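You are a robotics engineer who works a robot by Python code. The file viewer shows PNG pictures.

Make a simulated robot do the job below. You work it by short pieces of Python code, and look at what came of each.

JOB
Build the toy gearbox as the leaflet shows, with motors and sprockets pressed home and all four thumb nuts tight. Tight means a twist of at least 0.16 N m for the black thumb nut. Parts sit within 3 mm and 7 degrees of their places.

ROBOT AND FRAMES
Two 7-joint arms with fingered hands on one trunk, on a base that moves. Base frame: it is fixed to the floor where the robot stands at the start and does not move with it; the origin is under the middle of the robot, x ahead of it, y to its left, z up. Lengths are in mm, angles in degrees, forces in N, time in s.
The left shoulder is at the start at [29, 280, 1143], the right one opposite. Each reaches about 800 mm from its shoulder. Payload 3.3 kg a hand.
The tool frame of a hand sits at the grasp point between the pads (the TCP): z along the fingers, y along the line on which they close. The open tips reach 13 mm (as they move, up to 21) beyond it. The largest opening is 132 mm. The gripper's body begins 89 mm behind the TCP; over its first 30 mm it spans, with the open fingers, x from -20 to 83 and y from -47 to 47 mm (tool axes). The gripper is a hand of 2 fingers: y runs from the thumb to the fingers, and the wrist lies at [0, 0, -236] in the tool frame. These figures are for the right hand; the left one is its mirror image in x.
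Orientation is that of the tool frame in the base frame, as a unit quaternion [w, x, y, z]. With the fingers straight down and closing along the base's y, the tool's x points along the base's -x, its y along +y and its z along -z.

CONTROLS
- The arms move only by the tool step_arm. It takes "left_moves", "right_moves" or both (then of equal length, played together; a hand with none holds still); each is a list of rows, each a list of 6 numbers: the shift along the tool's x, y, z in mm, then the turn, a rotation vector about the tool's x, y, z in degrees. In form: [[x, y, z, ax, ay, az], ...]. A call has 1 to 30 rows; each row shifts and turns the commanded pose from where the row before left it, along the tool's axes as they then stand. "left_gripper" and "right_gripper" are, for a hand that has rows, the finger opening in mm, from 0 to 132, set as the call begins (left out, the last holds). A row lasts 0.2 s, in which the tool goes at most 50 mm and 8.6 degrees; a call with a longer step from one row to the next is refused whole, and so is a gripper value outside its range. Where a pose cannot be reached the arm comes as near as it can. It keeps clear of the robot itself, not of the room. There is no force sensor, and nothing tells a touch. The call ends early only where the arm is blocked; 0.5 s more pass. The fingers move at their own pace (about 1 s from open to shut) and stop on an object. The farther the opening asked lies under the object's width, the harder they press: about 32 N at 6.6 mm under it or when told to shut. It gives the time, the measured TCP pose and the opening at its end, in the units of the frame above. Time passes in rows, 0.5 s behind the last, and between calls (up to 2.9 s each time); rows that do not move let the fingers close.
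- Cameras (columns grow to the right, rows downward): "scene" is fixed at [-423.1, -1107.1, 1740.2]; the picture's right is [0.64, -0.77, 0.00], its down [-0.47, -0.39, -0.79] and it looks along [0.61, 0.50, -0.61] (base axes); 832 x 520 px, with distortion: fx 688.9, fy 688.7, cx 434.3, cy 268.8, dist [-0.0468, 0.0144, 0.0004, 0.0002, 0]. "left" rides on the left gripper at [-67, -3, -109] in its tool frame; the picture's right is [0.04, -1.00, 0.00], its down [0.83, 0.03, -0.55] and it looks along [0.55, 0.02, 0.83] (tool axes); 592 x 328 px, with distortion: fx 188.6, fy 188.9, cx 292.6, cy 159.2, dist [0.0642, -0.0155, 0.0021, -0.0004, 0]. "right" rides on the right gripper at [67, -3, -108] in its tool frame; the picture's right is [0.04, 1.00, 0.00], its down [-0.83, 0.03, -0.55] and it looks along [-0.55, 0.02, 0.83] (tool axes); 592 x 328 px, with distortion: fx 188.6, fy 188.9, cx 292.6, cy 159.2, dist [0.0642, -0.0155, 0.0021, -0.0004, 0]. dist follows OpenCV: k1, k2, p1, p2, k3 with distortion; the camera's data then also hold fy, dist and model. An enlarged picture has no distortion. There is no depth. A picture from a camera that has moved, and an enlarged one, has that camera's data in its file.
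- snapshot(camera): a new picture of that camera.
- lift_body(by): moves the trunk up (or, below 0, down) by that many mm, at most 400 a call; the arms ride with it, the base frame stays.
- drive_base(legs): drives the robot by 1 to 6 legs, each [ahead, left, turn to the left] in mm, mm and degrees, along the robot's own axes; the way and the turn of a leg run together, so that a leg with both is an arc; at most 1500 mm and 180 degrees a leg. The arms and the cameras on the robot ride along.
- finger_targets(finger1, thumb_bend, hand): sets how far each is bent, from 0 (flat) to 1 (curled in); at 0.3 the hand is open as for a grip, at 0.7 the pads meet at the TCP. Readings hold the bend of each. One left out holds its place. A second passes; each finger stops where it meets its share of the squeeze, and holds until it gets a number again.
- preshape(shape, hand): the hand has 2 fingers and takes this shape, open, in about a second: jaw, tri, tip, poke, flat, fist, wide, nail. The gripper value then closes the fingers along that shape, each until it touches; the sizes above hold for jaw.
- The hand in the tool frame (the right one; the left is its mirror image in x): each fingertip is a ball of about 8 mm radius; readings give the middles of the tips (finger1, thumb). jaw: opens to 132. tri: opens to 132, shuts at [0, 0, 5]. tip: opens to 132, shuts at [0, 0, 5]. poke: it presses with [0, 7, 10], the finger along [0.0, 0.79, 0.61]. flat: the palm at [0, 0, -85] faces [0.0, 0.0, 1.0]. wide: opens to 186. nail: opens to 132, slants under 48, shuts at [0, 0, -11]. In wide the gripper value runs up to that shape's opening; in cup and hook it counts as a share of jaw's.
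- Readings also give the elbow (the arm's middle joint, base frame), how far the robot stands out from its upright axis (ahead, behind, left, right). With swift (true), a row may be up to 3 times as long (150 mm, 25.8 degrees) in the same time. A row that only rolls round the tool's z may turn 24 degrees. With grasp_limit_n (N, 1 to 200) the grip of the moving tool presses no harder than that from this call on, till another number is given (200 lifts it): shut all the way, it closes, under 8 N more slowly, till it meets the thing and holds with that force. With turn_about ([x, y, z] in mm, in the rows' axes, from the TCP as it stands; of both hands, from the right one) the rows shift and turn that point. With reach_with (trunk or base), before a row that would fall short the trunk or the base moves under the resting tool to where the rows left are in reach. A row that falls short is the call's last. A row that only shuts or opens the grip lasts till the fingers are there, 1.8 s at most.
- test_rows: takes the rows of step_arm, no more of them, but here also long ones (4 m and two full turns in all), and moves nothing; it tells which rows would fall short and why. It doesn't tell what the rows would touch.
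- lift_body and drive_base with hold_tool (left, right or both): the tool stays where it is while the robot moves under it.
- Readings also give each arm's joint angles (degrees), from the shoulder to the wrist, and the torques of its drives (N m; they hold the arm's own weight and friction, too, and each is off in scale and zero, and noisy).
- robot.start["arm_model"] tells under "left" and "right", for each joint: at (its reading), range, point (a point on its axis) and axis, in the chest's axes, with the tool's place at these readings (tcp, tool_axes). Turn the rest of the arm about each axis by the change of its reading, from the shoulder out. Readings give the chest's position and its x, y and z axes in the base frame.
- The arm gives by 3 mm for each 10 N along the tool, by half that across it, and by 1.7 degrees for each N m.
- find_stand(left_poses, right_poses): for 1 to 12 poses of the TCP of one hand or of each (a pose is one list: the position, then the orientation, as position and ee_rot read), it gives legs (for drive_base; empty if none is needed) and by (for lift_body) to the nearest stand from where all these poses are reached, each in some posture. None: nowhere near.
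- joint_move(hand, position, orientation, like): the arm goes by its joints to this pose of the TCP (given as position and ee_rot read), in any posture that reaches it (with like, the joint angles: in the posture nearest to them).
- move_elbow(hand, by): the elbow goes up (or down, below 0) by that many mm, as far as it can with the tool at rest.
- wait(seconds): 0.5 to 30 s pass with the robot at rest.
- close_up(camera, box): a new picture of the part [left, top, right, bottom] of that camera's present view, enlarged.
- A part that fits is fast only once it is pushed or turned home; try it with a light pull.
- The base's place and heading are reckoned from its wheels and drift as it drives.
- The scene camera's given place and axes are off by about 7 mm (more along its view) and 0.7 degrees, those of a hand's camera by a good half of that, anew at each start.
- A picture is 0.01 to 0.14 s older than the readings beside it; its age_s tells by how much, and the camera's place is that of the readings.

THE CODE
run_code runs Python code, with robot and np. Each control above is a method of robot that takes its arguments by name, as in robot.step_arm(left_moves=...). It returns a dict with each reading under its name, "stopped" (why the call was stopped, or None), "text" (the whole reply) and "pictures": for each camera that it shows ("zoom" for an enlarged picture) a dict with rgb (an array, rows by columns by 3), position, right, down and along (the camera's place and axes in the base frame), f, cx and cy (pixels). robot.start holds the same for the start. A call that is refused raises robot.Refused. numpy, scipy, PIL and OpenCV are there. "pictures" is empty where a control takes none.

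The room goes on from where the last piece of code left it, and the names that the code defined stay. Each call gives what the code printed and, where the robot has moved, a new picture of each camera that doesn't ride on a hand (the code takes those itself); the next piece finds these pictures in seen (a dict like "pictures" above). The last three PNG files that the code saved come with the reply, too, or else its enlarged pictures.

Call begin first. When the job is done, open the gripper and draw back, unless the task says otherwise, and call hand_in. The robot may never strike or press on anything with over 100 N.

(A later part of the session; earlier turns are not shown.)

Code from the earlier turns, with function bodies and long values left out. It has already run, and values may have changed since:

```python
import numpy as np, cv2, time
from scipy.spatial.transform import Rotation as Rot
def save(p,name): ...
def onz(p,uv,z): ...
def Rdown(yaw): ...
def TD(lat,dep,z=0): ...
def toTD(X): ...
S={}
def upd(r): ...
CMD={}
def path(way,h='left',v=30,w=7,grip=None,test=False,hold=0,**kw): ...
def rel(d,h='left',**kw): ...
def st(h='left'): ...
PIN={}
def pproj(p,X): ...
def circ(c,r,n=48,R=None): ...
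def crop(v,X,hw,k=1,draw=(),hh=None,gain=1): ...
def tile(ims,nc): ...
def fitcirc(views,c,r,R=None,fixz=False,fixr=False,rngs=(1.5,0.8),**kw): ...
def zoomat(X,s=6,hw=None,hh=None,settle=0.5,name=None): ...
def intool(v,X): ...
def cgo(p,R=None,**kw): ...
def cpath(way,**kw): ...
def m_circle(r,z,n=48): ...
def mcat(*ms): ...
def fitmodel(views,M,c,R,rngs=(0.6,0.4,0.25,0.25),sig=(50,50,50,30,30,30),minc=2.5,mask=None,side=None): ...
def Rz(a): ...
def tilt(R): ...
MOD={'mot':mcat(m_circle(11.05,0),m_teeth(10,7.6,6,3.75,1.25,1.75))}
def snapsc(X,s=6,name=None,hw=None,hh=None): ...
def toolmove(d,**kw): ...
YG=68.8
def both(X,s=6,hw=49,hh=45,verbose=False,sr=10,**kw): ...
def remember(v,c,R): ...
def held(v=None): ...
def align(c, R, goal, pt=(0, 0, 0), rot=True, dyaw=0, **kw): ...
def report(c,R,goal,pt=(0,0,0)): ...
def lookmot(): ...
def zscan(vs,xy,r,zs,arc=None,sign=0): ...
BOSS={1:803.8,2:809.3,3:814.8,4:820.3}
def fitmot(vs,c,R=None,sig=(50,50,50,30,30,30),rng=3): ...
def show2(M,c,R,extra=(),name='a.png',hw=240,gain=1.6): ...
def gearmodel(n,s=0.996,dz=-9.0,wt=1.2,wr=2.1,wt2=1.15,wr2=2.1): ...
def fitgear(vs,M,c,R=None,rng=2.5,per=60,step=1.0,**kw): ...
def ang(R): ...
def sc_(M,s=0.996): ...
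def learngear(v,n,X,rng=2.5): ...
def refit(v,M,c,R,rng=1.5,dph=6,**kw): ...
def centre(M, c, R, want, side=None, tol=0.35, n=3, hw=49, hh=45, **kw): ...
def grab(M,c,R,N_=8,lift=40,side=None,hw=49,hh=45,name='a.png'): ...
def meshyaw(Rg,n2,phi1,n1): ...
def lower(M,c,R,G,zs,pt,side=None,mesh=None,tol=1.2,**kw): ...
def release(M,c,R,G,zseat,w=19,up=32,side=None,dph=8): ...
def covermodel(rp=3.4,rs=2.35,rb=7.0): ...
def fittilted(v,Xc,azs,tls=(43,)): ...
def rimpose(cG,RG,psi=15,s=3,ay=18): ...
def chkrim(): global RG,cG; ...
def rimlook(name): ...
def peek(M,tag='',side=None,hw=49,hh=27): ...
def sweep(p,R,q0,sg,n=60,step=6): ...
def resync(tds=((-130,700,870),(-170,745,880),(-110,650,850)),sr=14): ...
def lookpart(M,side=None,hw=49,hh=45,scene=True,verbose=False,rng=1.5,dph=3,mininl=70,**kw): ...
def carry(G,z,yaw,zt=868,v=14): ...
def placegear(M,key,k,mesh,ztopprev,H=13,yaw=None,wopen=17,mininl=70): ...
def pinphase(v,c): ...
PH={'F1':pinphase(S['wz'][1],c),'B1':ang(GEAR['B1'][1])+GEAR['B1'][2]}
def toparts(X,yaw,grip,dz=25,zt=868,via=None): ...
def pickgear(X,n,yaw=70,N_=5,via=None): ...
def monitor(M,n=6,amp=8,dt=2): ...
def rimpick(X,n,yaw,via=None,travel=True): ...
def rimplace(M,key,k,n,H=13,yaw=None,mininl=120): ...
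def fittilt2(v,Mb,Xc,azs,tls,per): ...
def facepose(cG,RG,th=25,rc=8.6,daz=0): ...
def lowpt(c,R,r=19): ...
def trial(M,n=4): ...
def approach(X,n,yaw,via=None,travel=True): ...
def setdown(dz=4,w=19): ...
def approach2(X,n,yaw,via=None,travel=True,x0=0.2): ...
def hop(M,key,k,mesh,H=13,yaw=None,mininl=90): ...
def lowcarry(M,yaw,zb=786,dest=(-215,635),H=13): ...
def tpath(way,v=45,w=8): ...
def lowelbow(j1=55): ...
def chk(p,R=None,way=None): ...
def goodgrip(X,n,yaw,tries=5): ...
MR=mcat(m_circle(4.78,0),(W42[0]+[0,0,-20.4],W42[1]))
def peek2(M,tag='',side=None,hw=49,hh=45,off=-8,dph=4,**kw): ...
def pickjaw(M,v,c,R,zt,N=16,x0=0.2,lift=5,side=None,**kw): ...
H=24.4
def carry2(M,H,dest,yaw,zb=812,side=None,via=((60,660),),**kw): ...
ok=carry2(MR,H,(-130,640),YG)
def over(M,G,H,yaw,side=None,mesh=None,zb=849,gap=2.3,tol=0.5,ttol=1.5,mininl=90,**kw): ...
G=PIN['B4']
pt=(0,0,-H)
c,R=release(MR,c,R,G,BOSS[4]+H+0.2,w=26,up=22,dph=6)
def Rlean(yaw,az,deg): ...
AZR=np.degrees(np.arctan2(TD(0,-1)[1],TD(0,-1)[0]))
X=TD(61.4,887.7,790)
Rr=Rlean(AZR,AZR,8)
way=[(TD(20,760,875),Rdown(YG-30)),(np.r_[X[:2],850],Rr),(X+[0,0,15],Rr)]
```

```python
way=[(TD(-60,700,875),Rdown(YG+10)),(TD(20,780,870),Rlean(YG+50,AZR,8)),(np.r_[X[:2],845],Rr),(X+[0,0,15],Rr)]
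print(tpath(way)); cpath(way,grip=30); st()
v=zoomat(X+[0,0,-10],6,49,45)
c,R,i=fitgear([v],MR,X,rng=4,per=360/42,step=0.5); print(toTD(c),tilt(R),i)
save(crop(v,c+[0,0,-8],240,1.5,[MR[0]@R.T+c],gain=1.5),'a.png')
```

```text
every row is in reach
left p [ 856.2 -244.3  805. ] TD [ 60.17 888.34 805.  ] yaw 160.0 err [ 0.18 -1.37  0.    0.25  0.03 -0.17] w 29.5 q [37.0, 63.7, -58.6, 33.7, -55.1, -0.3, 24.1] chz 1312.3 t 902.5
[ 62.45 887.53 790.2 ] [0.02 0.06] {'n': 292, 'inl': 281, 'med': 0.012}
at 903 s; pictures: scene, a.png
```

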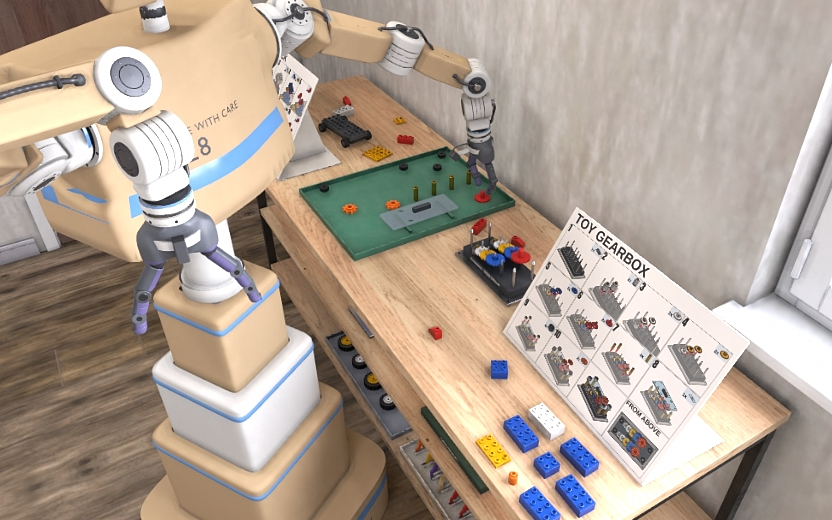

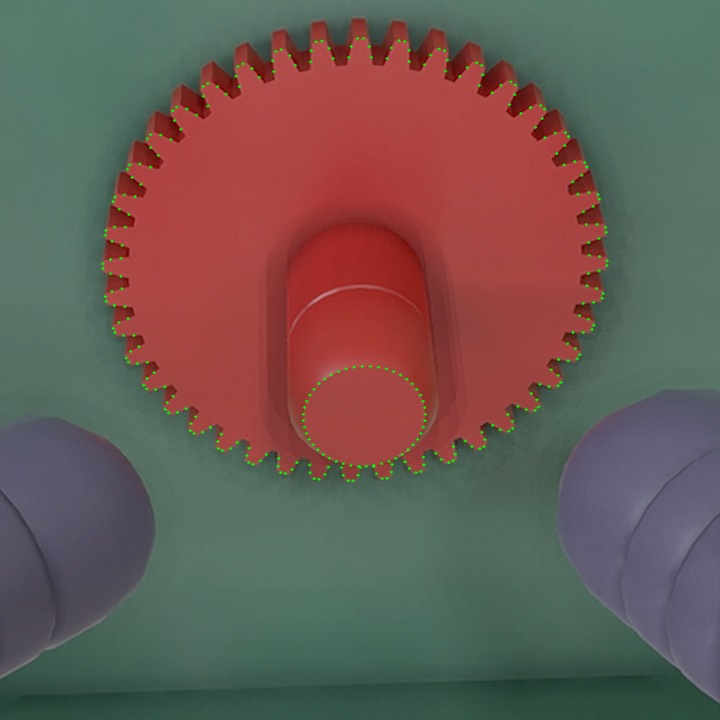

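```python
def yawof(R): return np.degrees(np.arctan2(-R[1,0],-R[0,0]))
def Rkeep(yaw): R=CMD['left'][1]; return Rz(yaw-yawof(R))@R
def hoff(): return CMD['left'][1]@S['held'][0]
def pickjaw(M,v,c,R,depth,N=16,x0=0.1,lift=5,side=None,tolx=0.25,**kw):
    want=np.array([x0,-0.2,4.7])+CMD['left'][1].T@np.array([0,0,depth]); remember(v,c,R); print('want',want)
    for k in range(7):
        d=S['held'][0]-want
        if k and abs(d[0])<tolx and abs(d[1])<0.6 and abs(d[2])<0.8: break
        toolmove(d,v=4 if k==0 else 2); S['held']=(want.copy(),S['held'][1]); v,c,R=peek2(M,'down',side,**kw)
    else: raise RuntimeError('not centred')
    toolmove([0,0,0],grip=0,grasp_limit_n=N); upd(robot.wait(seconds=0.5)); peek2(M,'closed',side,**kw)
    rel([0,0,lift],v=2.5); v,c,R=peek2(M,'lifted',side,**kw); a=S['held'][0].copy()
    p,R0=CMD['left']; path([(p+TD(4,0),Rz(6)@R0),(p,R0)],v=6); upd(robot.wait(seconds=1)); v,c,R=peek2(M,'tested',side,**kw)
    save(crop(v,c+[0,0,-8],240,1.5,[M[0]@R.T+c],gain=1.5),'c.png')
    return c,R,np.abs(S['held'][0]-a).max()<0.25
def carry2(M,H,dest,yaw,zb=812,side=None,via=((60,660),),**kw):
    a=S['held'][0].copy(); p=CMD['left'][0]; z=zb+H-hoff()[2]; y0=yawof(CMD['left'][1]); dy=(yaw-y0+180)%360-180
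    pts=list(via)+[dest]
    cpath([(np.r_[p[:2],z],None)]+[(TD(*q,z),Rkeep(y0+dy*(k+1)/len(pts))) for k,q in enumerate(pts)],v=20,w=6)
    v,c,R=peek2(M,'carried',side,**kw); save(v,'c.png'); st(); return np.abs(S['held'][0]-a).max()<1.8 and S['left_grip_width']>4
def over(M,G,H,yaw,side=None,mesh=None,zb=849,gap=2.3,tol=0.5,ttol=1.5,mininl=90,**kw):
    pt=(0,0,-H); zt=zb+H-hoff()[2]; p=CMD['left'][0]; Rn=Rkeep(yaw); o=Rn@S['held'][0]
    cpath([(np.r_[p[:2],zt],None),(np.r_[G[:2]-o[:2],zt],Rn)],v=16,w=6)
    c,R=lookpart(M,side,mininl=mininl,rng=2.5,**kw); report(c,R,G,pt); assert np.abs(tilt(R)).max()<9
    for it in range(5):
        align(c,R,G+[0,0,gap],pt,v=5,dyaw=meshyaw(R,*mesh) if mesh else 0)
        c,R=lookpart(M,side,mininl=mininl,rng=2.5,**kw); d=report(c,R,G,pt)
        if np.hypot(*d[:2])<tol and np.abs(tilt(R)).max()<ttol: break
    else: show2(M,c,R); raise RuntimeError('no align')
    show2(M,c,R,[circ(G,0.92,8)],name='b.png'); return c,R
c,R,ok=pickjaw(MR,v,c,R,7.5,N=18); print(ok)
if ok: ok=carry2(MR,H,(-70,690),YG,zb=800,via=((20,800),)); print(ok)
```

```text
want [ 1.14 -0.2  -2.73]
down [ 2.32  0.15 -1.38] tilt [-0.09  0.09] 212 w 29.5 [[-0.4, 23.0, 5.9], [-0.1, -23.3, 4.9]] t 905.6
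down [ 1.71 -0.62 -2.73] tilt [-0.03  0.11] 213 w 29.5 [[-0.4, 23.0, 5.9], [-0.1, -23.3, 4.9]] t 906.6
down [ 0.9  -0.32 -2.53] tilt [-0.06  0.06] 211 w 29.5 [[-0.4, 23.0, 5.9], [-0.1, -23.3, 4.9]] t 907.7
closed [ 0.94 -0.14 -3.75] tilt [-1.69  0.2 ] 173 w 9.2 [[0.2, 11.1, 5.0], [0.0, -11.2, 4.6]] t 910.0
lifted [ 0.94 -0.14 -3.74] tilt [-1.64  0.2 ] 173 w 9.2 [[0.2, 11.1, 5.0], [0.0, -11.2, 4.6]] t 911.4
tested [ 0.93 -0.15 -3.74] tilt [-1.42 -0.05] 174 w 9.2 [[0.2, 11.1, 5.0], [0.0, -11.2, 4.6]] t 913.8
True
carried [ 1.12 -0.2  -3.34] tilt [-0.1  -1.37] 183 w 9.2 [[0.2, 11.1, 5.0], [0.0, -11.2, 4.6]] t 919.1
left p [ 625.1 -299.2  821.5] TD [-69.77 689.49 821.5 ] yaw 68.8 err [-0.4   0.39  0.93  0.13  0.29 -0.07] w 9.2 q [30.3, 73.4, -63.1, 98.2, -52.0, -16.1, -18.3] chz 1312.3 t 919.1
True
at 919 s; pictures: scene, c.png
```

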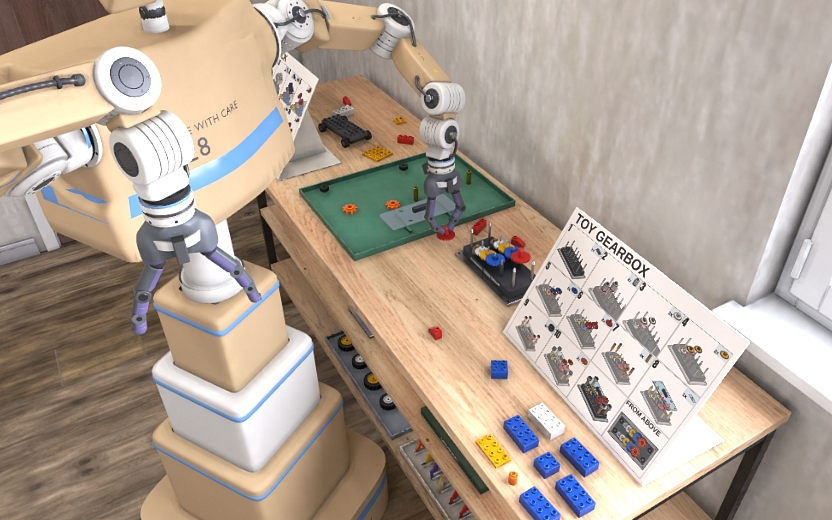

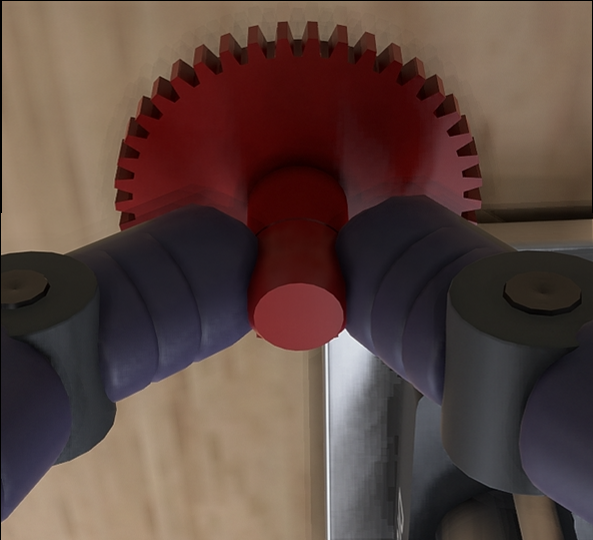

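```python
G=PIN['F4']; pt=(0,0,-H)
c,R=over(MR,G,H,YG,mesh=(42,PH['F3'],12),zb=851)
c,R=lower(MR,c,R,G,[G[2]-3,827,BOSS[4]+2],pt,mininl=90,rng=2.5,tol=1.3)
c,R=release(MR,c,R,G,BOSS[4]+H+0.2,w=26,up=22,dph=6); st()
```

```text
{'n': 178, 'inl': 164, 'med': 0.016} in tool [ 1.09 -0.22 -3.33] tp-cmd [-0.03 -0.63  0.86] w 9.1
part-goal lat -0.04 dep 0.07 z 17.88 tilt [ 0.09 -1.58]
{'n': 176, 'inl': 163, 'med': 0.012} in tool [ 1.09 -0.22 -3.33] tp-cmd [ 0.07  0.14 -0.05] w 9.1
part-goal lat 0.12 dep 0.68 z 1.39 tilt [-0.07  0.27]
{'n': 180, 'inl': 166, 'med': 0.012} in tool [ 1.08 -0.22 -3.33] tp-cmd [-0.34 -0.23 -0.44] w 9.1
part-goal lat -0.44 dep -0.34 z 1.91 tilt [ 0.12 -0.1 ]
{'n': 179, 'inl': 165, 'med': 0.014} in tool [ 1.09 -0.22 -3.32] tp-cmd [-0.18 -0.17 -0.44] w 9.1
part-goal lat 0.12 dep 0.07 z 2.30 tilt [ 0.09 -0.06]
{'n': 188, 'inl': 166, 'med': 0.016} in tool [ 0.95 -0.23 -3.34] tp-cmd [ 0.41 -0.47 -0.64] w 9.1
part-goal lat 0.16 dep -0.20 z -0.20 tilt [ 1.43 -0.25]
{'n': 196, 'inl': 174, 'med': 0.015} in tool [ 0.93 -0.26 -3.38] tp-cmd [ 0.5  -0.97  0.31] w 9.1
part-goal lat 0.03 dep -0.17 z 0.99 tilt [ 1.64 -1.  ]
{'n': 183, 'inl': 160, 'med': 0.016} in tool [ 1.05 -0.15 -3.37] tp-cmd [-0.09 -0.68 -0.41] w 8.9
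part-goal lat -0.09 dep -0.12 z -0.73 tilt [ 0.15 -0.26]
seated? [-0.13  0.32  0.09] [-0.03  0.01] {'n': 286, 'inl': 260, 'med': 0.02}
left p [ 594.9 -480.6  864.7] TD [-250.67  722.53  864.7 ] yaw 72.3 err [ 0.85  1.09 -0.21 -0.15  0.32 -0.21] w 25.9 q [59.3, 43.1, -64.4, 59.6, -73.4, -16.4, -21.0] chz 1314.0 t 935.2
at 935 s; pictures: scene, b.png, a.png
```

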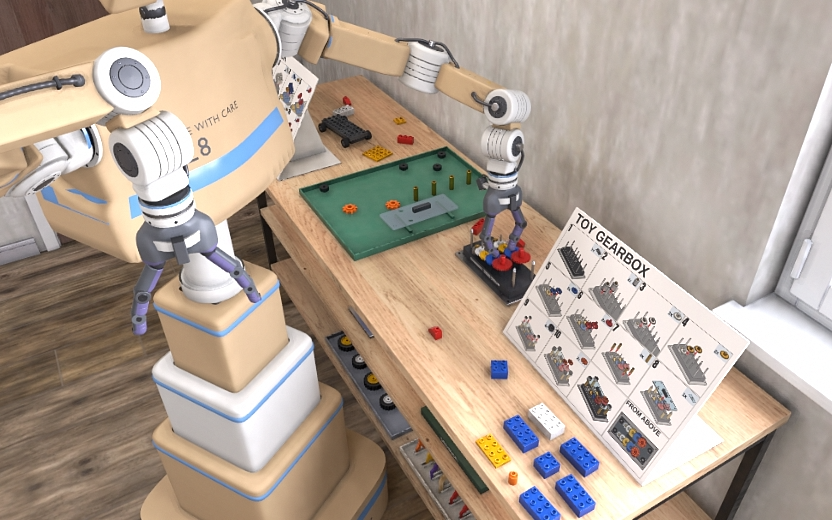

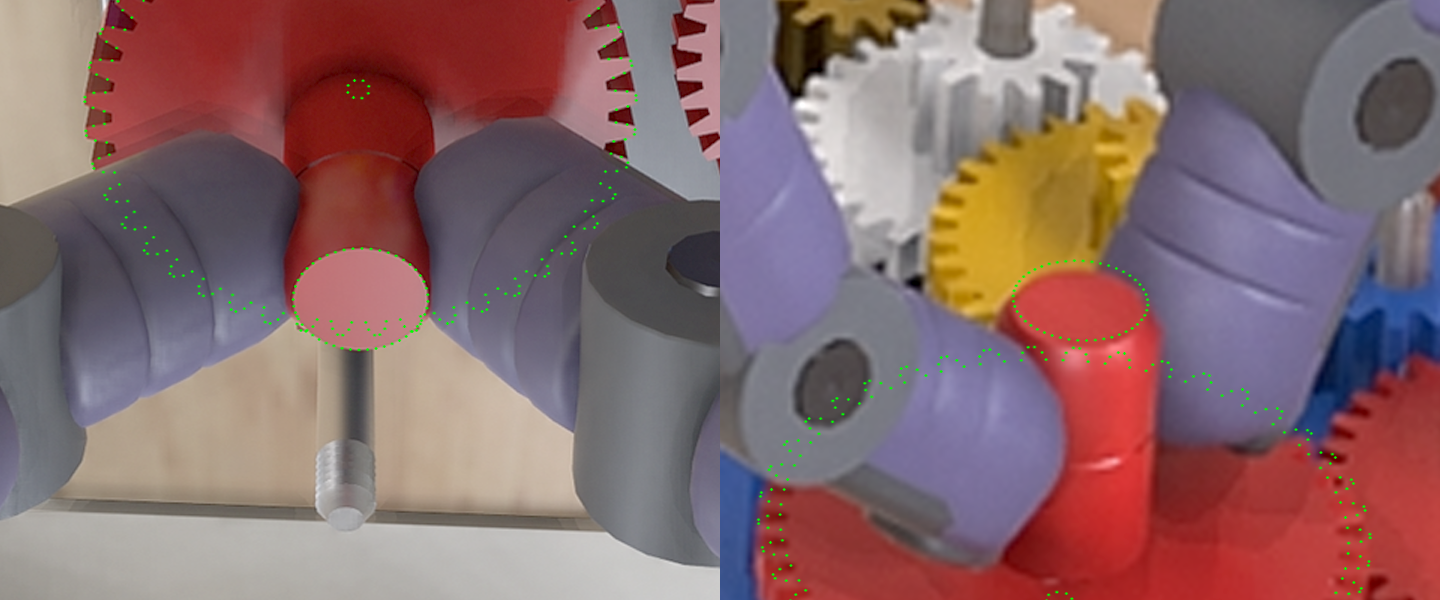

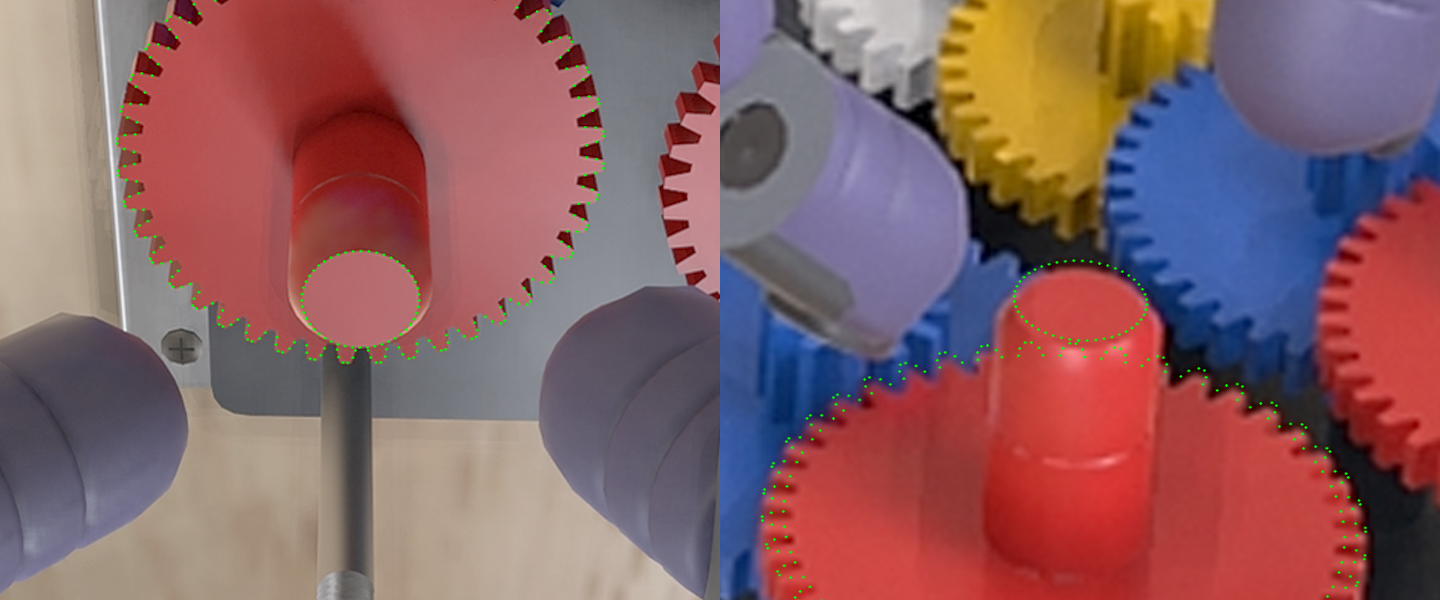

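```python
rel([0,0,18],v=10)
cgo(TD(-100,730,885),Rdown(YG)); lowelbow()
X=TD(146.3,735.2,804.5)
way=[(TD(40,720,875),Rlean(YG+40,AZR,4)),(np.r_[X[:2],850],Rr),(X+[0,0,28],Rr)]
print(tpath(way)); cpath(way,grip=28); st()
v1=zoomat(X+[0,0,-15],6,49,45); 
cgo(X+[0,0,13],v=8)
v2=zoomat(X+[0,0,-15],6,49,45); 
save(np.hstack([v1['rgb'][:530,:590],v2['rgb'][:530,:590]]),'a.png')
```

```text
left p [ 652.8 -340.8  883.8] TD [-99.52 729.65 883.8 ] yaw 68.7 err [-0.17  0.57 -1.2   0.16 -0.03 -0.08] w 25.9 q [46.7, 65.0, -56.5, 87.7, -82.0, -16.6, -15.6] chz 1313.2 t 938.7
every row is in reach
left p [ 742.2 -111.   832.5] TD [146.97 735.92 832.5 ] yaw 160.0 err [ 0.91  0.39  0.   -0.09  0.1  -0.17] w 27.6 q [12.2, 97.6, -81.0, 102.2, -17.0, -10.9, 61.8] chz 1311.9 t 942.1
at 944 s; pictures: scene, a.png
```

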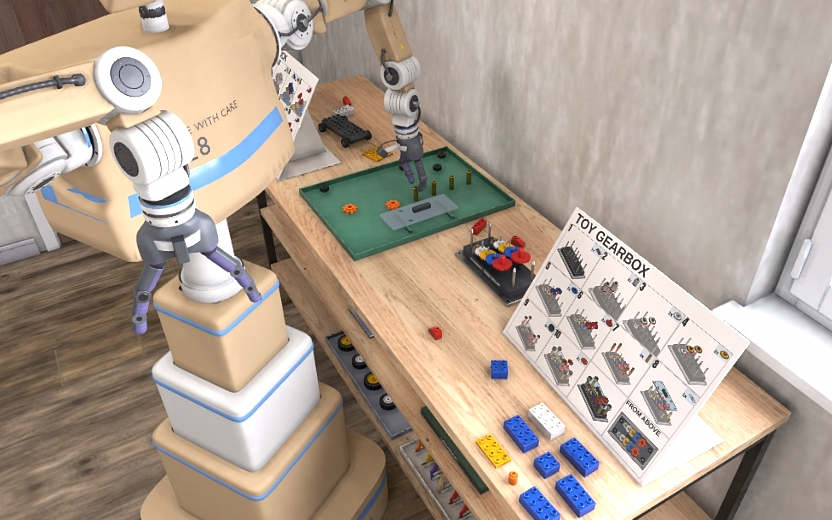

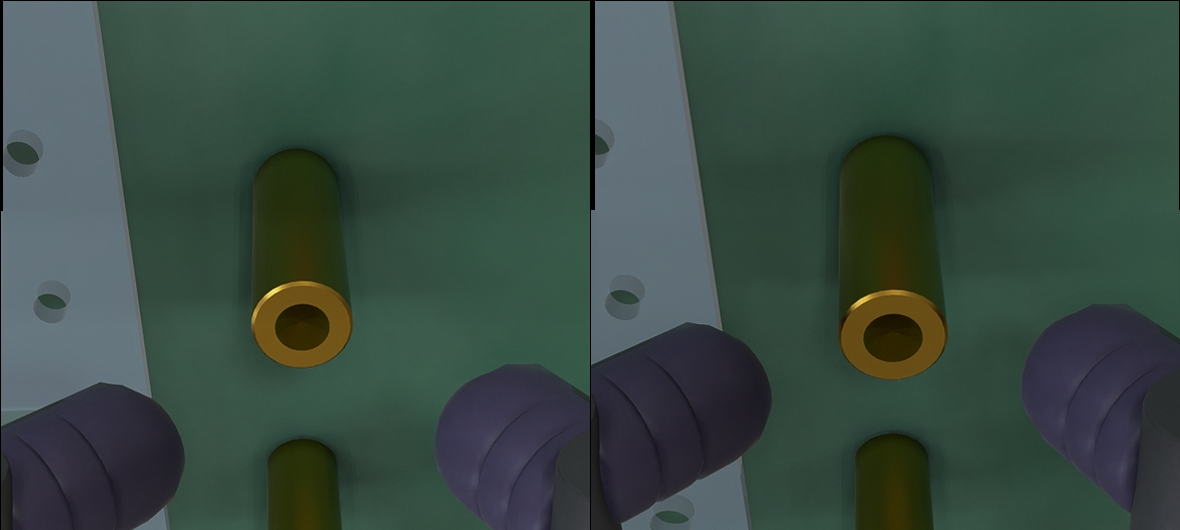

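```python
for v in (v1,v2):
    c0,R0,i=fitgear([v],m_circle(3.4,0),X,rng=4,per=1,step=2,sig=(50,50,0.01,0.01,0.01,0.01))
    for zt in (803.5,804.5,805.5):
        cc=onz(v,pproj(v,c0[None])[0],zt)
        cb,rb,m,n=fitcirc([v],cc,3.4,fixz=True,rngs=(0.5,0.3))
        co,ro,m2,n2=fitcirc([v],cb-[0,0,0.5],6.4,fixz=True,rngs=(0.4,0.25))
        print(zt,toTD(cb),rb,m,n,'outer',co-cb,ro,m2,n2,'bottom',zscan([v],cb[:2],ro,np.arange(760,770,0.1),arc=-1))
save(crop(v2,cb+[0,0,-15],140,3.5,[circ(cb,rb,24),circ(co,ro,36),circ(np.r_[cb[:2],765.5],ro,36)],gain=2.2),'a.png')
```

```text
803.5 [146.47 736.07 803.5 ] 3.4825095641788235 0.0056205073841755215 48 outer [-0.07  0.02 -0.5 ] 6.442606483147286 0.03628326150073358 48 bottom (np.float64(764.300000000001), np.float32(17.450235), np.float32(2.1363032))
804.5 [146.47 735.43 804.5 ] 3.454266918738213 0.0055730248269949545 48 outer [-0.07  0.01 -0.5 ] 6.39064574293276 0.03550037989192495 48 bottom (np.float64(765.6000000000013), np.float32(17.461645), np.float32(2.1099362))
805.5 [146.46 734.79 805.5 ] 3.4260222199928307 0.005517022660644244 48 outer [-0.07  0.01 -0.5 ] 6.338219835770717 0.03470497691030726 48 bottom (np.float64(767.0000000000016), np.float32(17.632113), np.float32(2.1232603))
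803.5 [146.62 736.56 803.5 ] 3.491193052675019 0.005849985371191968 48 outer [-0.04  0.05 -0.5 ] 6.4455126661350945 0.041567896106659216 48 bottom (np.float64(764.200000000001), np.float32(13.430229), np.float32(1.8521541))
804.5 [146.62 735.83 804.5 ] 3.4590191541726316 0.005779465107396353 48 outer [-0.04  0.03 -0.5 ] 6.397279312332183 0.038990520184763344 48 bottom (np.float64(765.5000000000013), np.float32(13.568341), np.float32(1.860296))
805.5 [146.61 735.1  805.5 ] 3.426841558728384 0.005709901132066708 48 outer [-0.03  0.03 -0.5 ] 6.338004668248449 0.03869692528922419 48 bottom (np.float64(766.9000000000016), np.float32(13.723142), np.float32(1.8560987))
at 944 s; pictures: a.png
```

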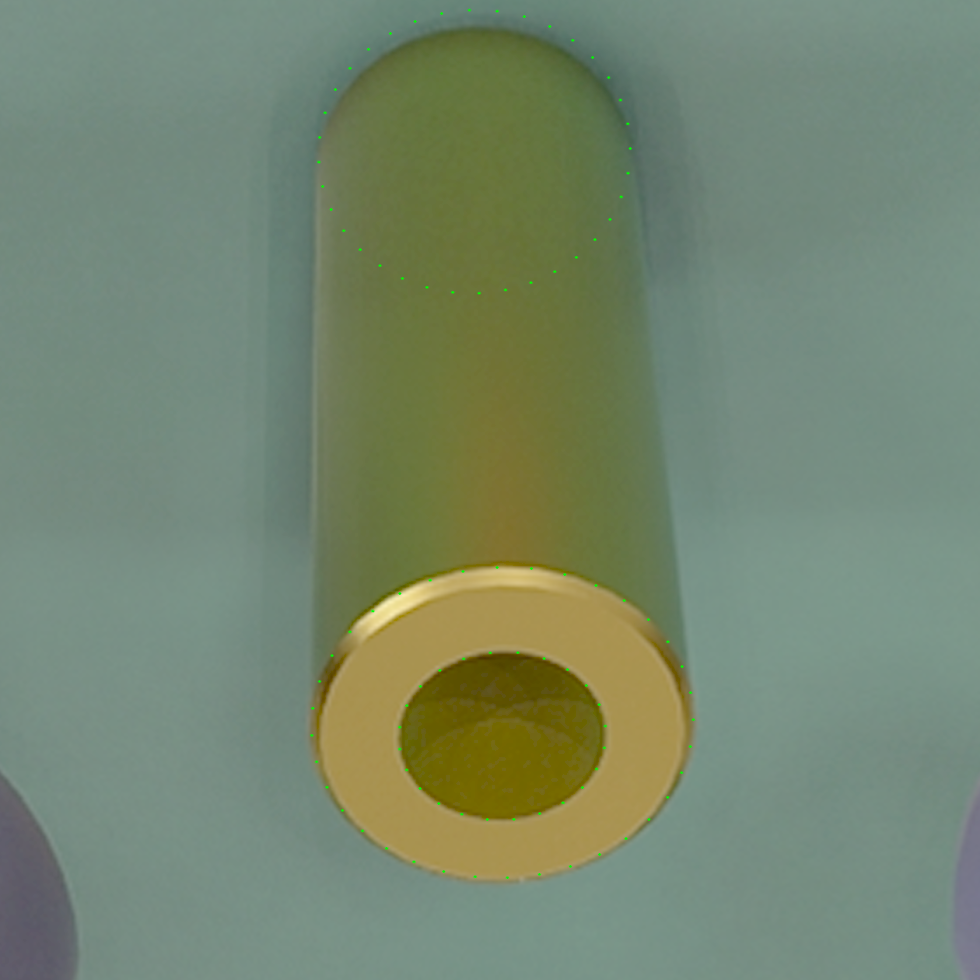

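```python
def m_arc(r,z,a0,a1,n):
    a=np.radians(np.linspace(a0,a1,n)); N=np.c_[np.cos(a),np.sin(a),0*a]; return (N*r+[0,0,z],N)
print(m_circle(3,0,4))
MS=mcat(m_circle(3.456,0,64),m_arc(6.4,-39.0,-65,65,40),m_arc(6.3,-0.3,110,250,24)); MOD['sl']=MS
SS=[(6.45,-37,-3)]; HS=39.4; SG=(50,50,50,30,30,0.01)
for v in (v1,v2):
    c,R,i=fitgear([v],MS,X,R=Rz(160),rng=4,per=1,step=2,sig=SG,side=SS); print(toTD(c),tilt(R),i)
c,R,ok=pickjaw(MS,v2,c,R,9,N=18,side=SS,dph=0,sig=SG,off=-15); print(ok)
```

```text
(array([[ 3.,  0.,  0.],
       [ 0.,  3.,  0.],
       [-3.,  0.,  0.],
       [-0., -3.,  0.]]), array([[-0.,  1.,  0.],
       [-1.,  0.,  0.],
       [-0., -1.,  0.],
       [ 1., -0.,  0.]]))
[146.47 735.75 804.  ] [0.13 0.03] {'n': 106, 'inl': 89, 'med': 0.02}
[146.62 736.13 804.1 ] [ 0.15 -0.61] {'n': 107, 'inl': 88, 'med': 0.021}
want [ 1.35 -0.2  -4.21]
down [ 1.23 -0.46 -4.57] tilt [-0.03 -0.88] 94 w 27.6 [[-0.7, 22.2, 4.9], [-0.3, -21.9, 4.5]] t 946.4
closed [-0.51  0.56 -6.36] tilt [-1.14 -2.46] 87 w 9.1 [[0.1, 11.6, 4.8], [0.1, -11.0, 4.0]] t 948.8
lifted [-0.65  0.57 -6.59] tilt [-1.44 -2.15] 90 w 9.0 [[0.1, 11.6, 4.8], [0.1, -11.0, 4.0]] t 950.1
tested [-0.67  0.47 -6.54] tilt [-1.09 -2.13] 86 w 9.0 [[-0.2, 12.5, 4.7], [0.1, -11.0, 4.0]] t 952.3
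True
at 952 s; pictures: scene, c.png
```

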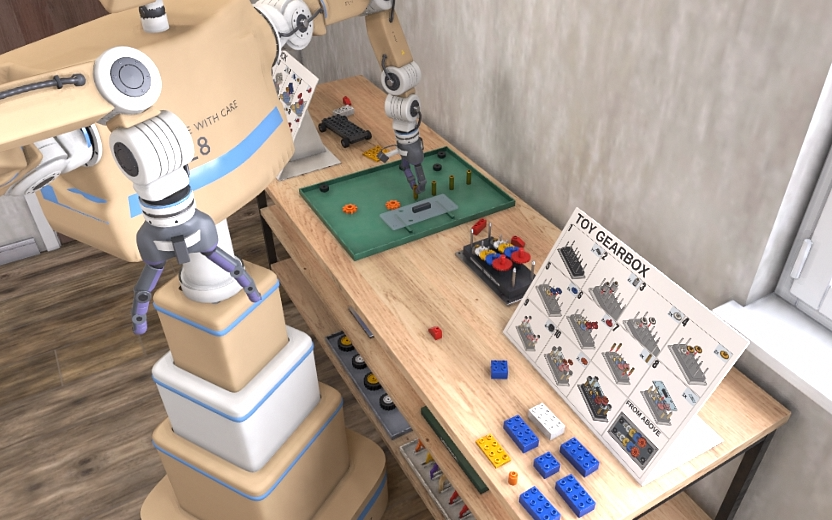

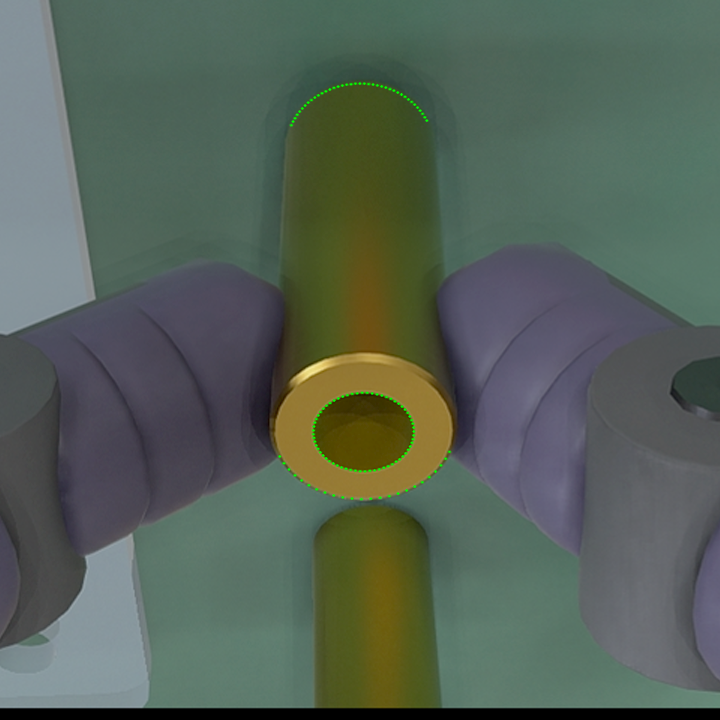

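```python
def m_arc(r,z,a0,a1,n):
    a=np.radians(np.linspace(a0,a1,n)); return (np.c_[np.cos(a),np.sin(a),0*a]*r+[0,0,z],np.c_[-np.sin(a),np.cos(a),0*a])
MS=mcat(m_circle(3.456,0,64),m_arc(6.4,-39.0,-65,65,40)); MOD['sl']=MS
for v in (v1,v2):
    c,R,i=fitgear([v],MS,X,R=Rz(160),rng=4,per=1,step=2,sig=SG,side=SS); print(toTD(c),tilt(R),i)
v=zoomat(held()[0]+[0,0,-15],6,49,45)
c0,R0=held(v); d=(c0-v['position']); d/=np.linalg.norm(d)
for dd in (-1,0,1,2,3):
    c,R,i=fitmodel([v],MS,c0+d*dd,R0,sig=SG,side=SS); print(dd,intool(v,c),tilt(R),i)
save(crop(v,c+[0,0,-15],160,3,[MS[0][::2]@R.T+c],gain=2.2),'a.png')
```

```text
[146.46 735.66 804.13] [ 0.01 -0.03] {'n': 131, 'inl': 123, 'med': 0.014}
[146.61 735.88 804.43] [-0.01 -0.01] {'n': 132, 'inl': 123, 'med': 0.016}
-1 [-0.78  0.45 -6.72] [-1.06 -1.77] {'n': 129, 'inl': 124, 'med': 0.011}
0 [-0.78  0.45 -6.72] [-1.06 -1.77] {'n': 129, 'inl': 124, 'med': 0.011}
1 [-0.78  0.45 -6.72] [-1.06 -1.77] {'n': 129, 'inl': 124, 'med': 0.011}
2 [-0.78  0.45 -6.72] [-1.06 -1.77] {'n': 129, 'inl': 124, 'med': 0.011}
3 [-0.78  0.45 -6.72] [-1.06 -1.77] {'n': 129, 'inl': 124, 'med': 0.011}
at 953 s; pictures: scene, a.png
```

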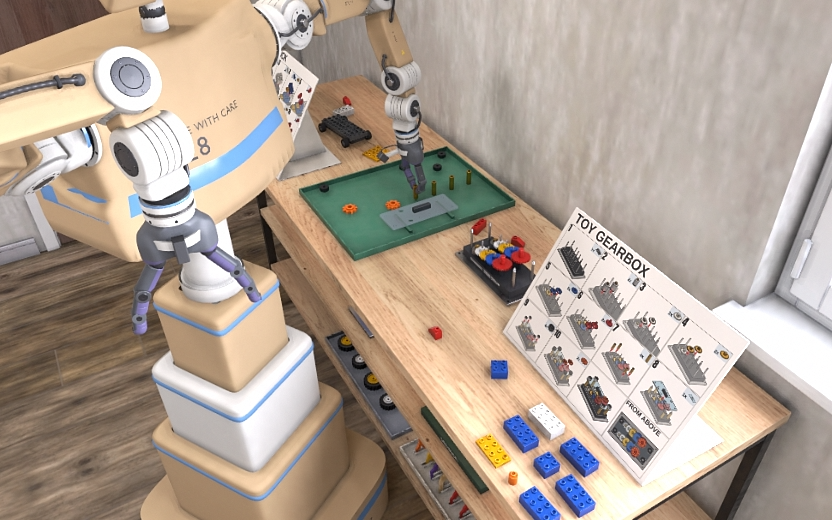

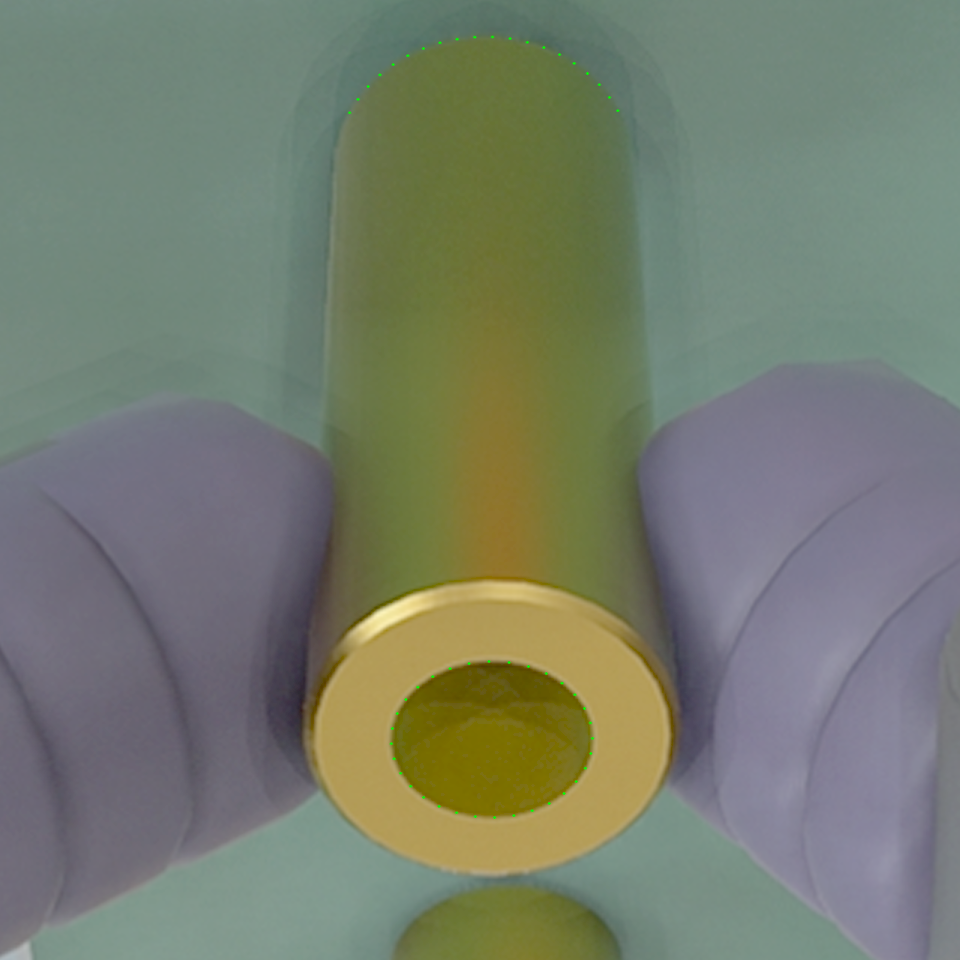

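```python
remember(v,c,R); print(toTD(c))
S['tp']=v['tp']; align(c,R,np.r_[c[:2],c[2]-HS-2.5],(0,0,-HS),v=2)
v,c,R=peek2(MS,'low',SS,off=-15,dph=0,sig=SG); print(toTD(c))
rel([0,0,-(c[2]-804.2)],v=1.5); v,c,R=peek2(MS,'low',SS,off=-15,dph=0,sig=SG); print(toTD(c))
toolmove([0,0,0],grip=26); v,c,R=peek2(MS,'open',SS,off=-15,dph=0,sig=SG,rng=2.5); print(toTD(c))
c,R,ok=pickjaw(MS,v,c,R,9,N=18,side=SS,dph=0,sig=SG,off=-15,x0=0.3); print(ok)
```

```text
[145.5  733.75 811.03]
low [-2.19  0.56 -7.77] tilt [-0.55 -2.01] 80 w 9.0 [[-0.2, 12.5, 4.7], [0.1, -11.0, 4.0]] t 954.0
[145.92 732.09 809.1 ]
low [-1.31  0.55 -7.08] tilt [-1.41 -3.05] 116 w 9.0 [[0.5, 10.3, 4.3], [0.1, -11.0, 4.0]] t 955.8
[145.67 733.23 804.42]
open [ 0.87 -1.38 -6.93] tilt [-0.02  0.04] 126 w 26.6 [[0.0, 21.2, 4.6], [-0.2, -22.2, 4.8]] t 957.3
[147.26 735.2  804.26]
want [ 1.28 -0.03 -4.25]
down [ 1.76  0.47 -4.26] tilt [-0.04 -0.01] 123 w 26.6 [[0.0, 21.2, 4.6], [-0.2, -22.2, 4.8]] t 958.3
down [ 0.41 -0.29 -3.72] tilt [-0.02  0.08] 124 w 26.6 [[0.0, 21.2, 4.6], [-0.2, -22.2, 4.8]] t 959.3
down [ 1.64 -0.39 -4.25] tilt [0.07 0.17] 123 w 26.6 [[0.0, 21.2, 4.6], [-0.2, -22.2, 4.8]] t 960.2
down [ 1.37 -0.2  -5.01] tilt [0.1  0.04] 123 w 26.6 [[0.0, 21.2, 4.6], [-0.2, -22.2, 4.8]] t 961.1
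closed [ 1.25  2.16 -6.08] tilt [-1.9   0.34] 122 w 8.8 [[-0.9, 13.2, 5.0], [0.0, -9.3, 3.8]] t 963.5
lifted [ 1.13  2.16 -6.09] tilt [-1.87 -0.35] 116 w 8.8 [[-0.9, 13.2, 5.0], [0.0, -9.3, 3.8]] t 964.8
tested [ 1.1   2.03 -6.07] tilt [-1.33 -0.44] 120 w 8.8 [[-0.9, 13.2, 5.0], [0.0, -9.3, 3.8]] t 967.3
True
at 967 s; pictures: scene, c.png
```

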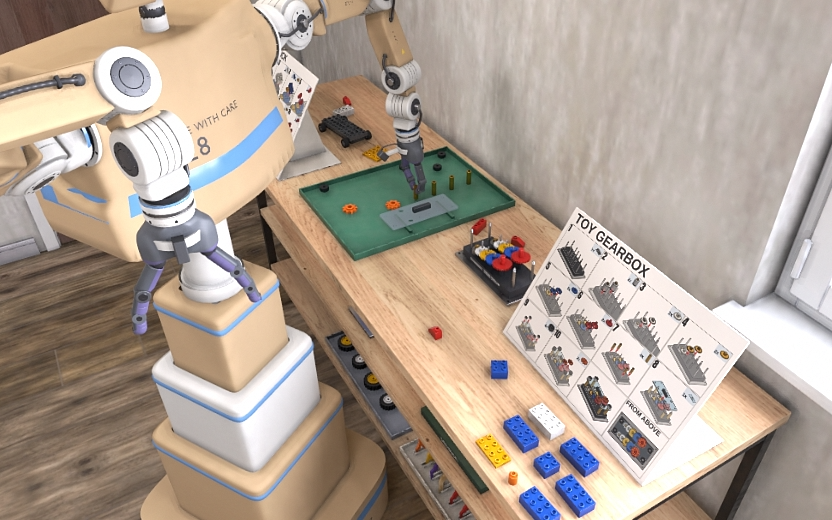

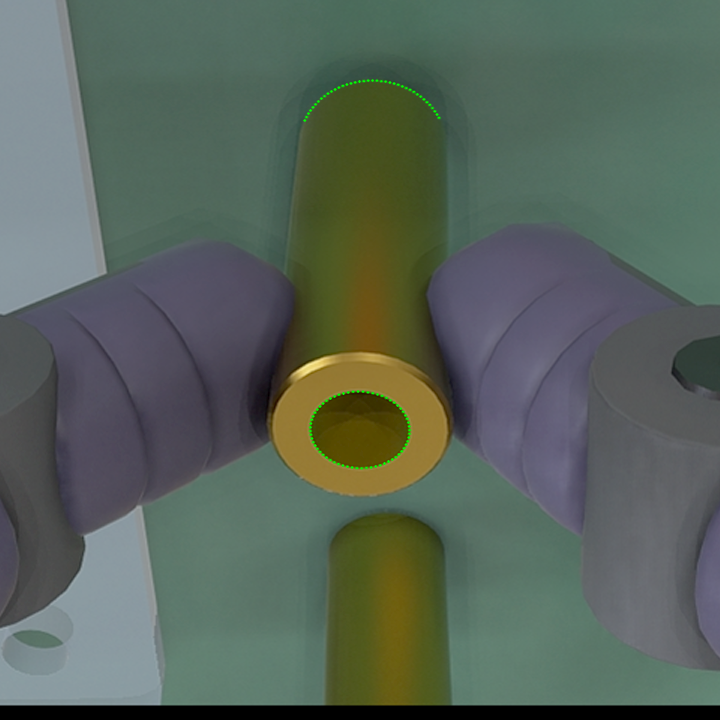

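```python
if 'refit0' not in globals(): refit0=refit
def refit(v,M,c,R,rng=1.5,dph=6,**kw):
    if M is not MS: return refit0(v,M,c,R,rng,dph,**kw)
    kw['sig']=SG; kw['side']=kw.get('side') or SS
    d=v['position']-c; R=Rot.align_vectors([R[:,2]],[[0,0,1]])[0].as_matrix()@Rz(np.degrees(np.arctan2(d[1],d[0])))
    cb=refit0(v,m_circle(3.456,0,64),c,R,max(rng,2),0,sig=(50,50,0.3,0.01,0.01,0.01))[0]
    best=None
    for tx,ty in sorted([(a,b) for a in np.arange(-4.5,4.6,0.9) for b in np.arange(-4.5,4.6,0.9)],key=lambda t:np.hypot(*t)):
        try: r=fitmodel([v],M,cb,Rot.from_rotvec(np.radians([tx,ty,0])).as_matrix()@R,**kw)
        except Exception: continue
        if best is None or r[2]['inl']>best[2]['inl']: best=r
        if best[2]['inl']>=112: break
    return best
ok=carry2(MS,HS,(-70,690),YG+25,zb=795,via=((60,700),),side=SS,off=-15); print(ok)
G=PIN['PB0']; print(toTD(G))
if ok: c,R=over(MS,G,HS,YG+25,side=SS,zb=851,gap=2.5,tol=0.4,ttol=0.7,mininl=95)
w,z,sc=S['wz']; sc=snapsc(c+[0,0,-25]); save(tile([crop(z,c+[0,0,-15],200,1.8,[MS[0][::2]@R.T+c,circ(G,1.8,12)],gain=1.6),crop(sc,c+[0,0,-25],180,2,[MS[0][:64:4]@R.T+c,circ(c+R@[0,0,-39],6.4,24),circ(G,1.8,12)],gain=1.2)],2),'b.png')
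```

```text
carried [ 1.5   2.02 -5.46] tilt [-0.24 -0.93] 120 w 8.8 [[-0.9, 13.2, 5.0], [0.0, -9.3, 3.8]] t 971.4
left p [ 626.  -299.4  828.3] TD [-69.65 690.41 828.3 ] yaw 93.7 err [ 0.5   0.19  0.09 -0.24  0.42 -0.11] w 8.8 q [34.6, 73.9, -66.5, 101.0, -54.7, -18.6, 10.0] chz 1310.8 t 971.4
True
[-131.38  774.69  841.42]
{'n': 127, 'inl': 120, 'med': 0.012} in tool [ 1.44  1.48 -5.43] tp-cmd [-0.54  0.33  0.25] w 8.7
part-goal lat -0.40 dep 0.86 z 9.80 tilt [ 0.23 -0.03]
{'n': 127, 'inl': 119, 'med': 0.008} in tool [ 1.41  1.48 -5.47] tp-cmd [-0.82  0.83  1.11] w 8.7
part-goal lat -0.13 dep 0.62 z 3.39 tilt [-0.21 -0.22]
{'n': 126, 'inl': 118, 'med': 0.009} in tool [ 1.4   1.48 -5.48] tp-cmd [-0.54  0.73  0.63] w 8.7
part-goal lat 0.18 dep -0.19 z 2.04 tilt [0.18 0.14]
at 977 s; pictures: scene, c.png, b.png
```

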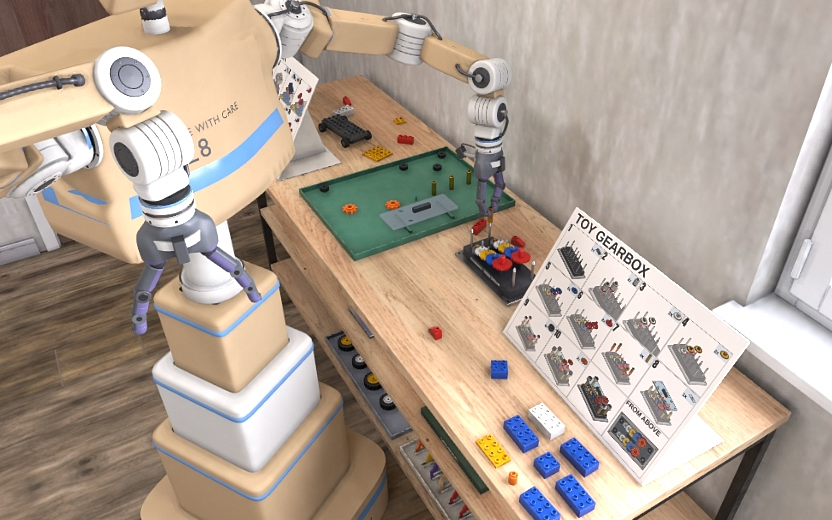

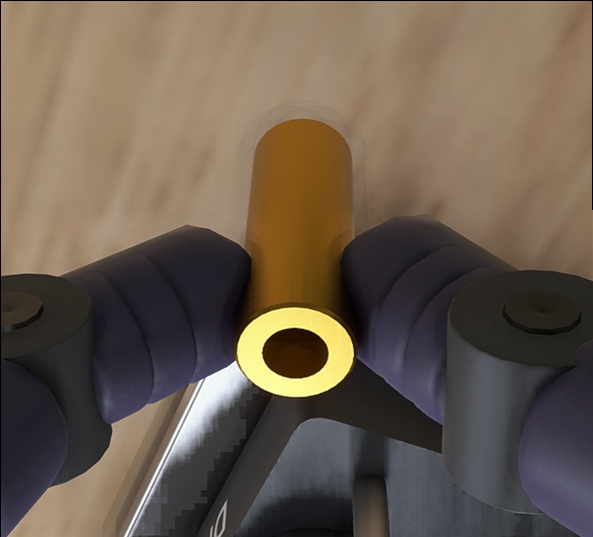

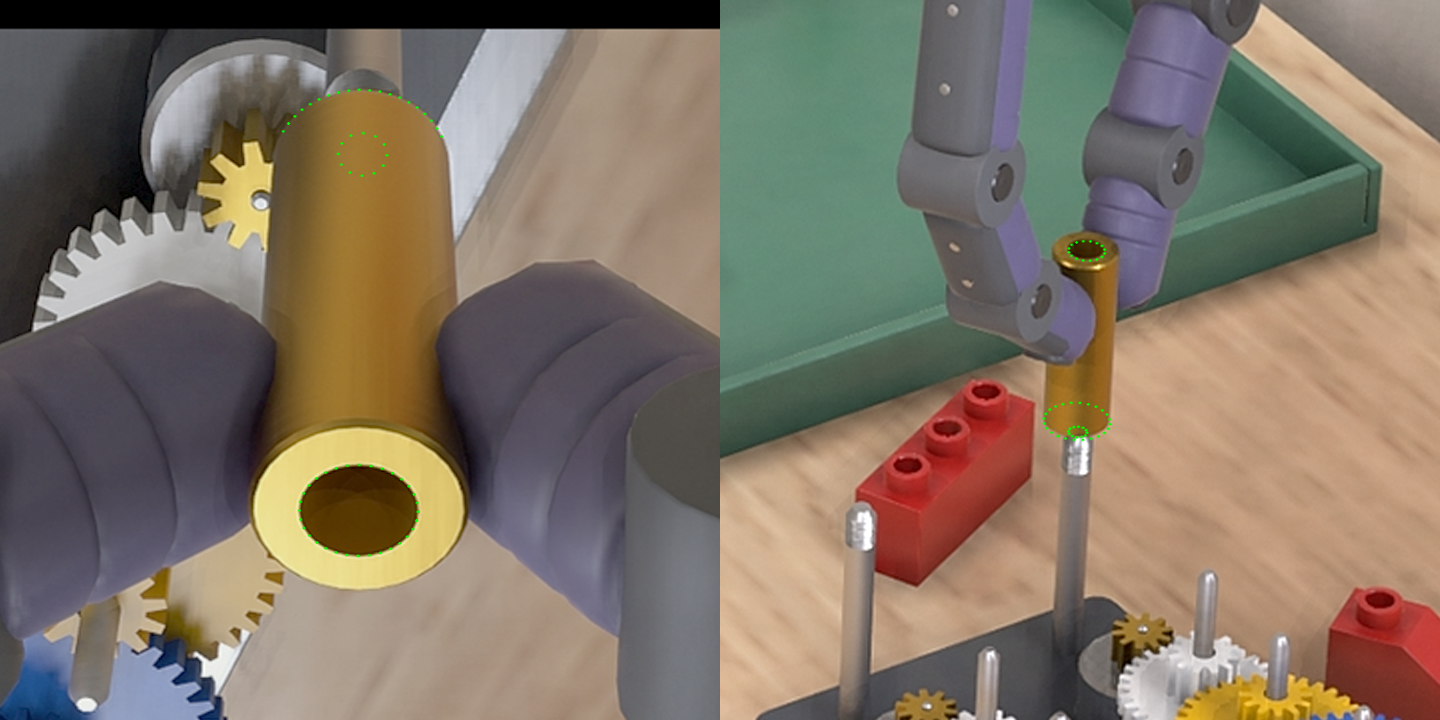

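```python
pt=(0,0,-HS)
def showS(c,R,G,name='b.png'):
    w,z,sc=S['wz']; save(tile([crop(z,c+[0,0,-15],200,1.8,[MS[0][::2]@R.T+c,circ(G,1.8,12)],gain=1.6),crop(sc,c+[0,0,-15],180,2,[MS[0][:64:4]@R.T+c,circ(c+R@[0,0,-39],6.4,24),circ(G,1.8,12)],gain=1.2)],2),name)
c,R=lower(MS,c,R,G,[G[2]-4,829,816,803.5],pt,side=SS,mininl=80,rng=2.5,tol=1.5)
showS(c,R,G)
align(c,R,np.r_[G[:2],791.2],pt,v=2.5,rot=False)
toolmove([0,0,0],grip=24); rel([0,0,6],v=3); rel([0,0,26],v=10)
c=np.r_[G[:2],790.2+HS]; w_,z=both(c); sc=snapsc(c); S['wz']=(w_,z,sc)
c2,R2,i=refit(z,MS,c,np.eye(3)); print(toTD(c2-c),tilt(R2),i); showS(c,Rz(yawof(CMD['left'][1])),G,'a.png'); st()
```

```text
{'n': 124, 'inl': 118, 'med': 0.011} in tool [ 1.34  1.49 -5.46] tp-cmd [-0.69  0.04  0.36] w 8.7
part-goal lat -0.40 dep -0.50 z -0.30 tilt [ 0.61 -0.17]
{'n': 127, 'inl': 119, 'med': 0.01} in tool [ 1.32  1.45 -5.52] tp-cmd [-0.75  0.64  0.46] w 8.7
part-goal lat 0.04 dep 0.39 z 0.16 tilt [0.52 0.18]
{'n': 126, 'inl': 120, 'med': 0.009} in tool [ 1.33  1.46 -5.57] tp-cmd [-1.19  0.8   0.68] w 8.7
part-goal lat -0.28 dep 0.15 z 0.26 tilt [0.29 0.19]
{'n': 128, 'inl': 120, 'med': 0.011} in tool [ 1.42  1.32 -5.61] tp-cmd [-1.08  0.31  0.86] w 8.6
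part-goal lat -0.01 dep -0.43 z 0.23 tilt [0.44 0.34]
[ 0.64 -0.33  0.02] [0.32 0.06] {'n': 122, 'inl': 105, 'med': 0.028}
left p [ 686.6 -382.5  855.9] TD [-127.31  775.58  855.9 ] yaw 93.7 err [ 0.72  1.34 -0.07 -0.1   0.27 -0.2 ] w 24.4 q [49.2, 62.2, -61.9, 72.0, -69.0, -12.1, -4.9] chz 1309.8 t 990.4
at 990 s; pictures: scene, b.png, a.png
```

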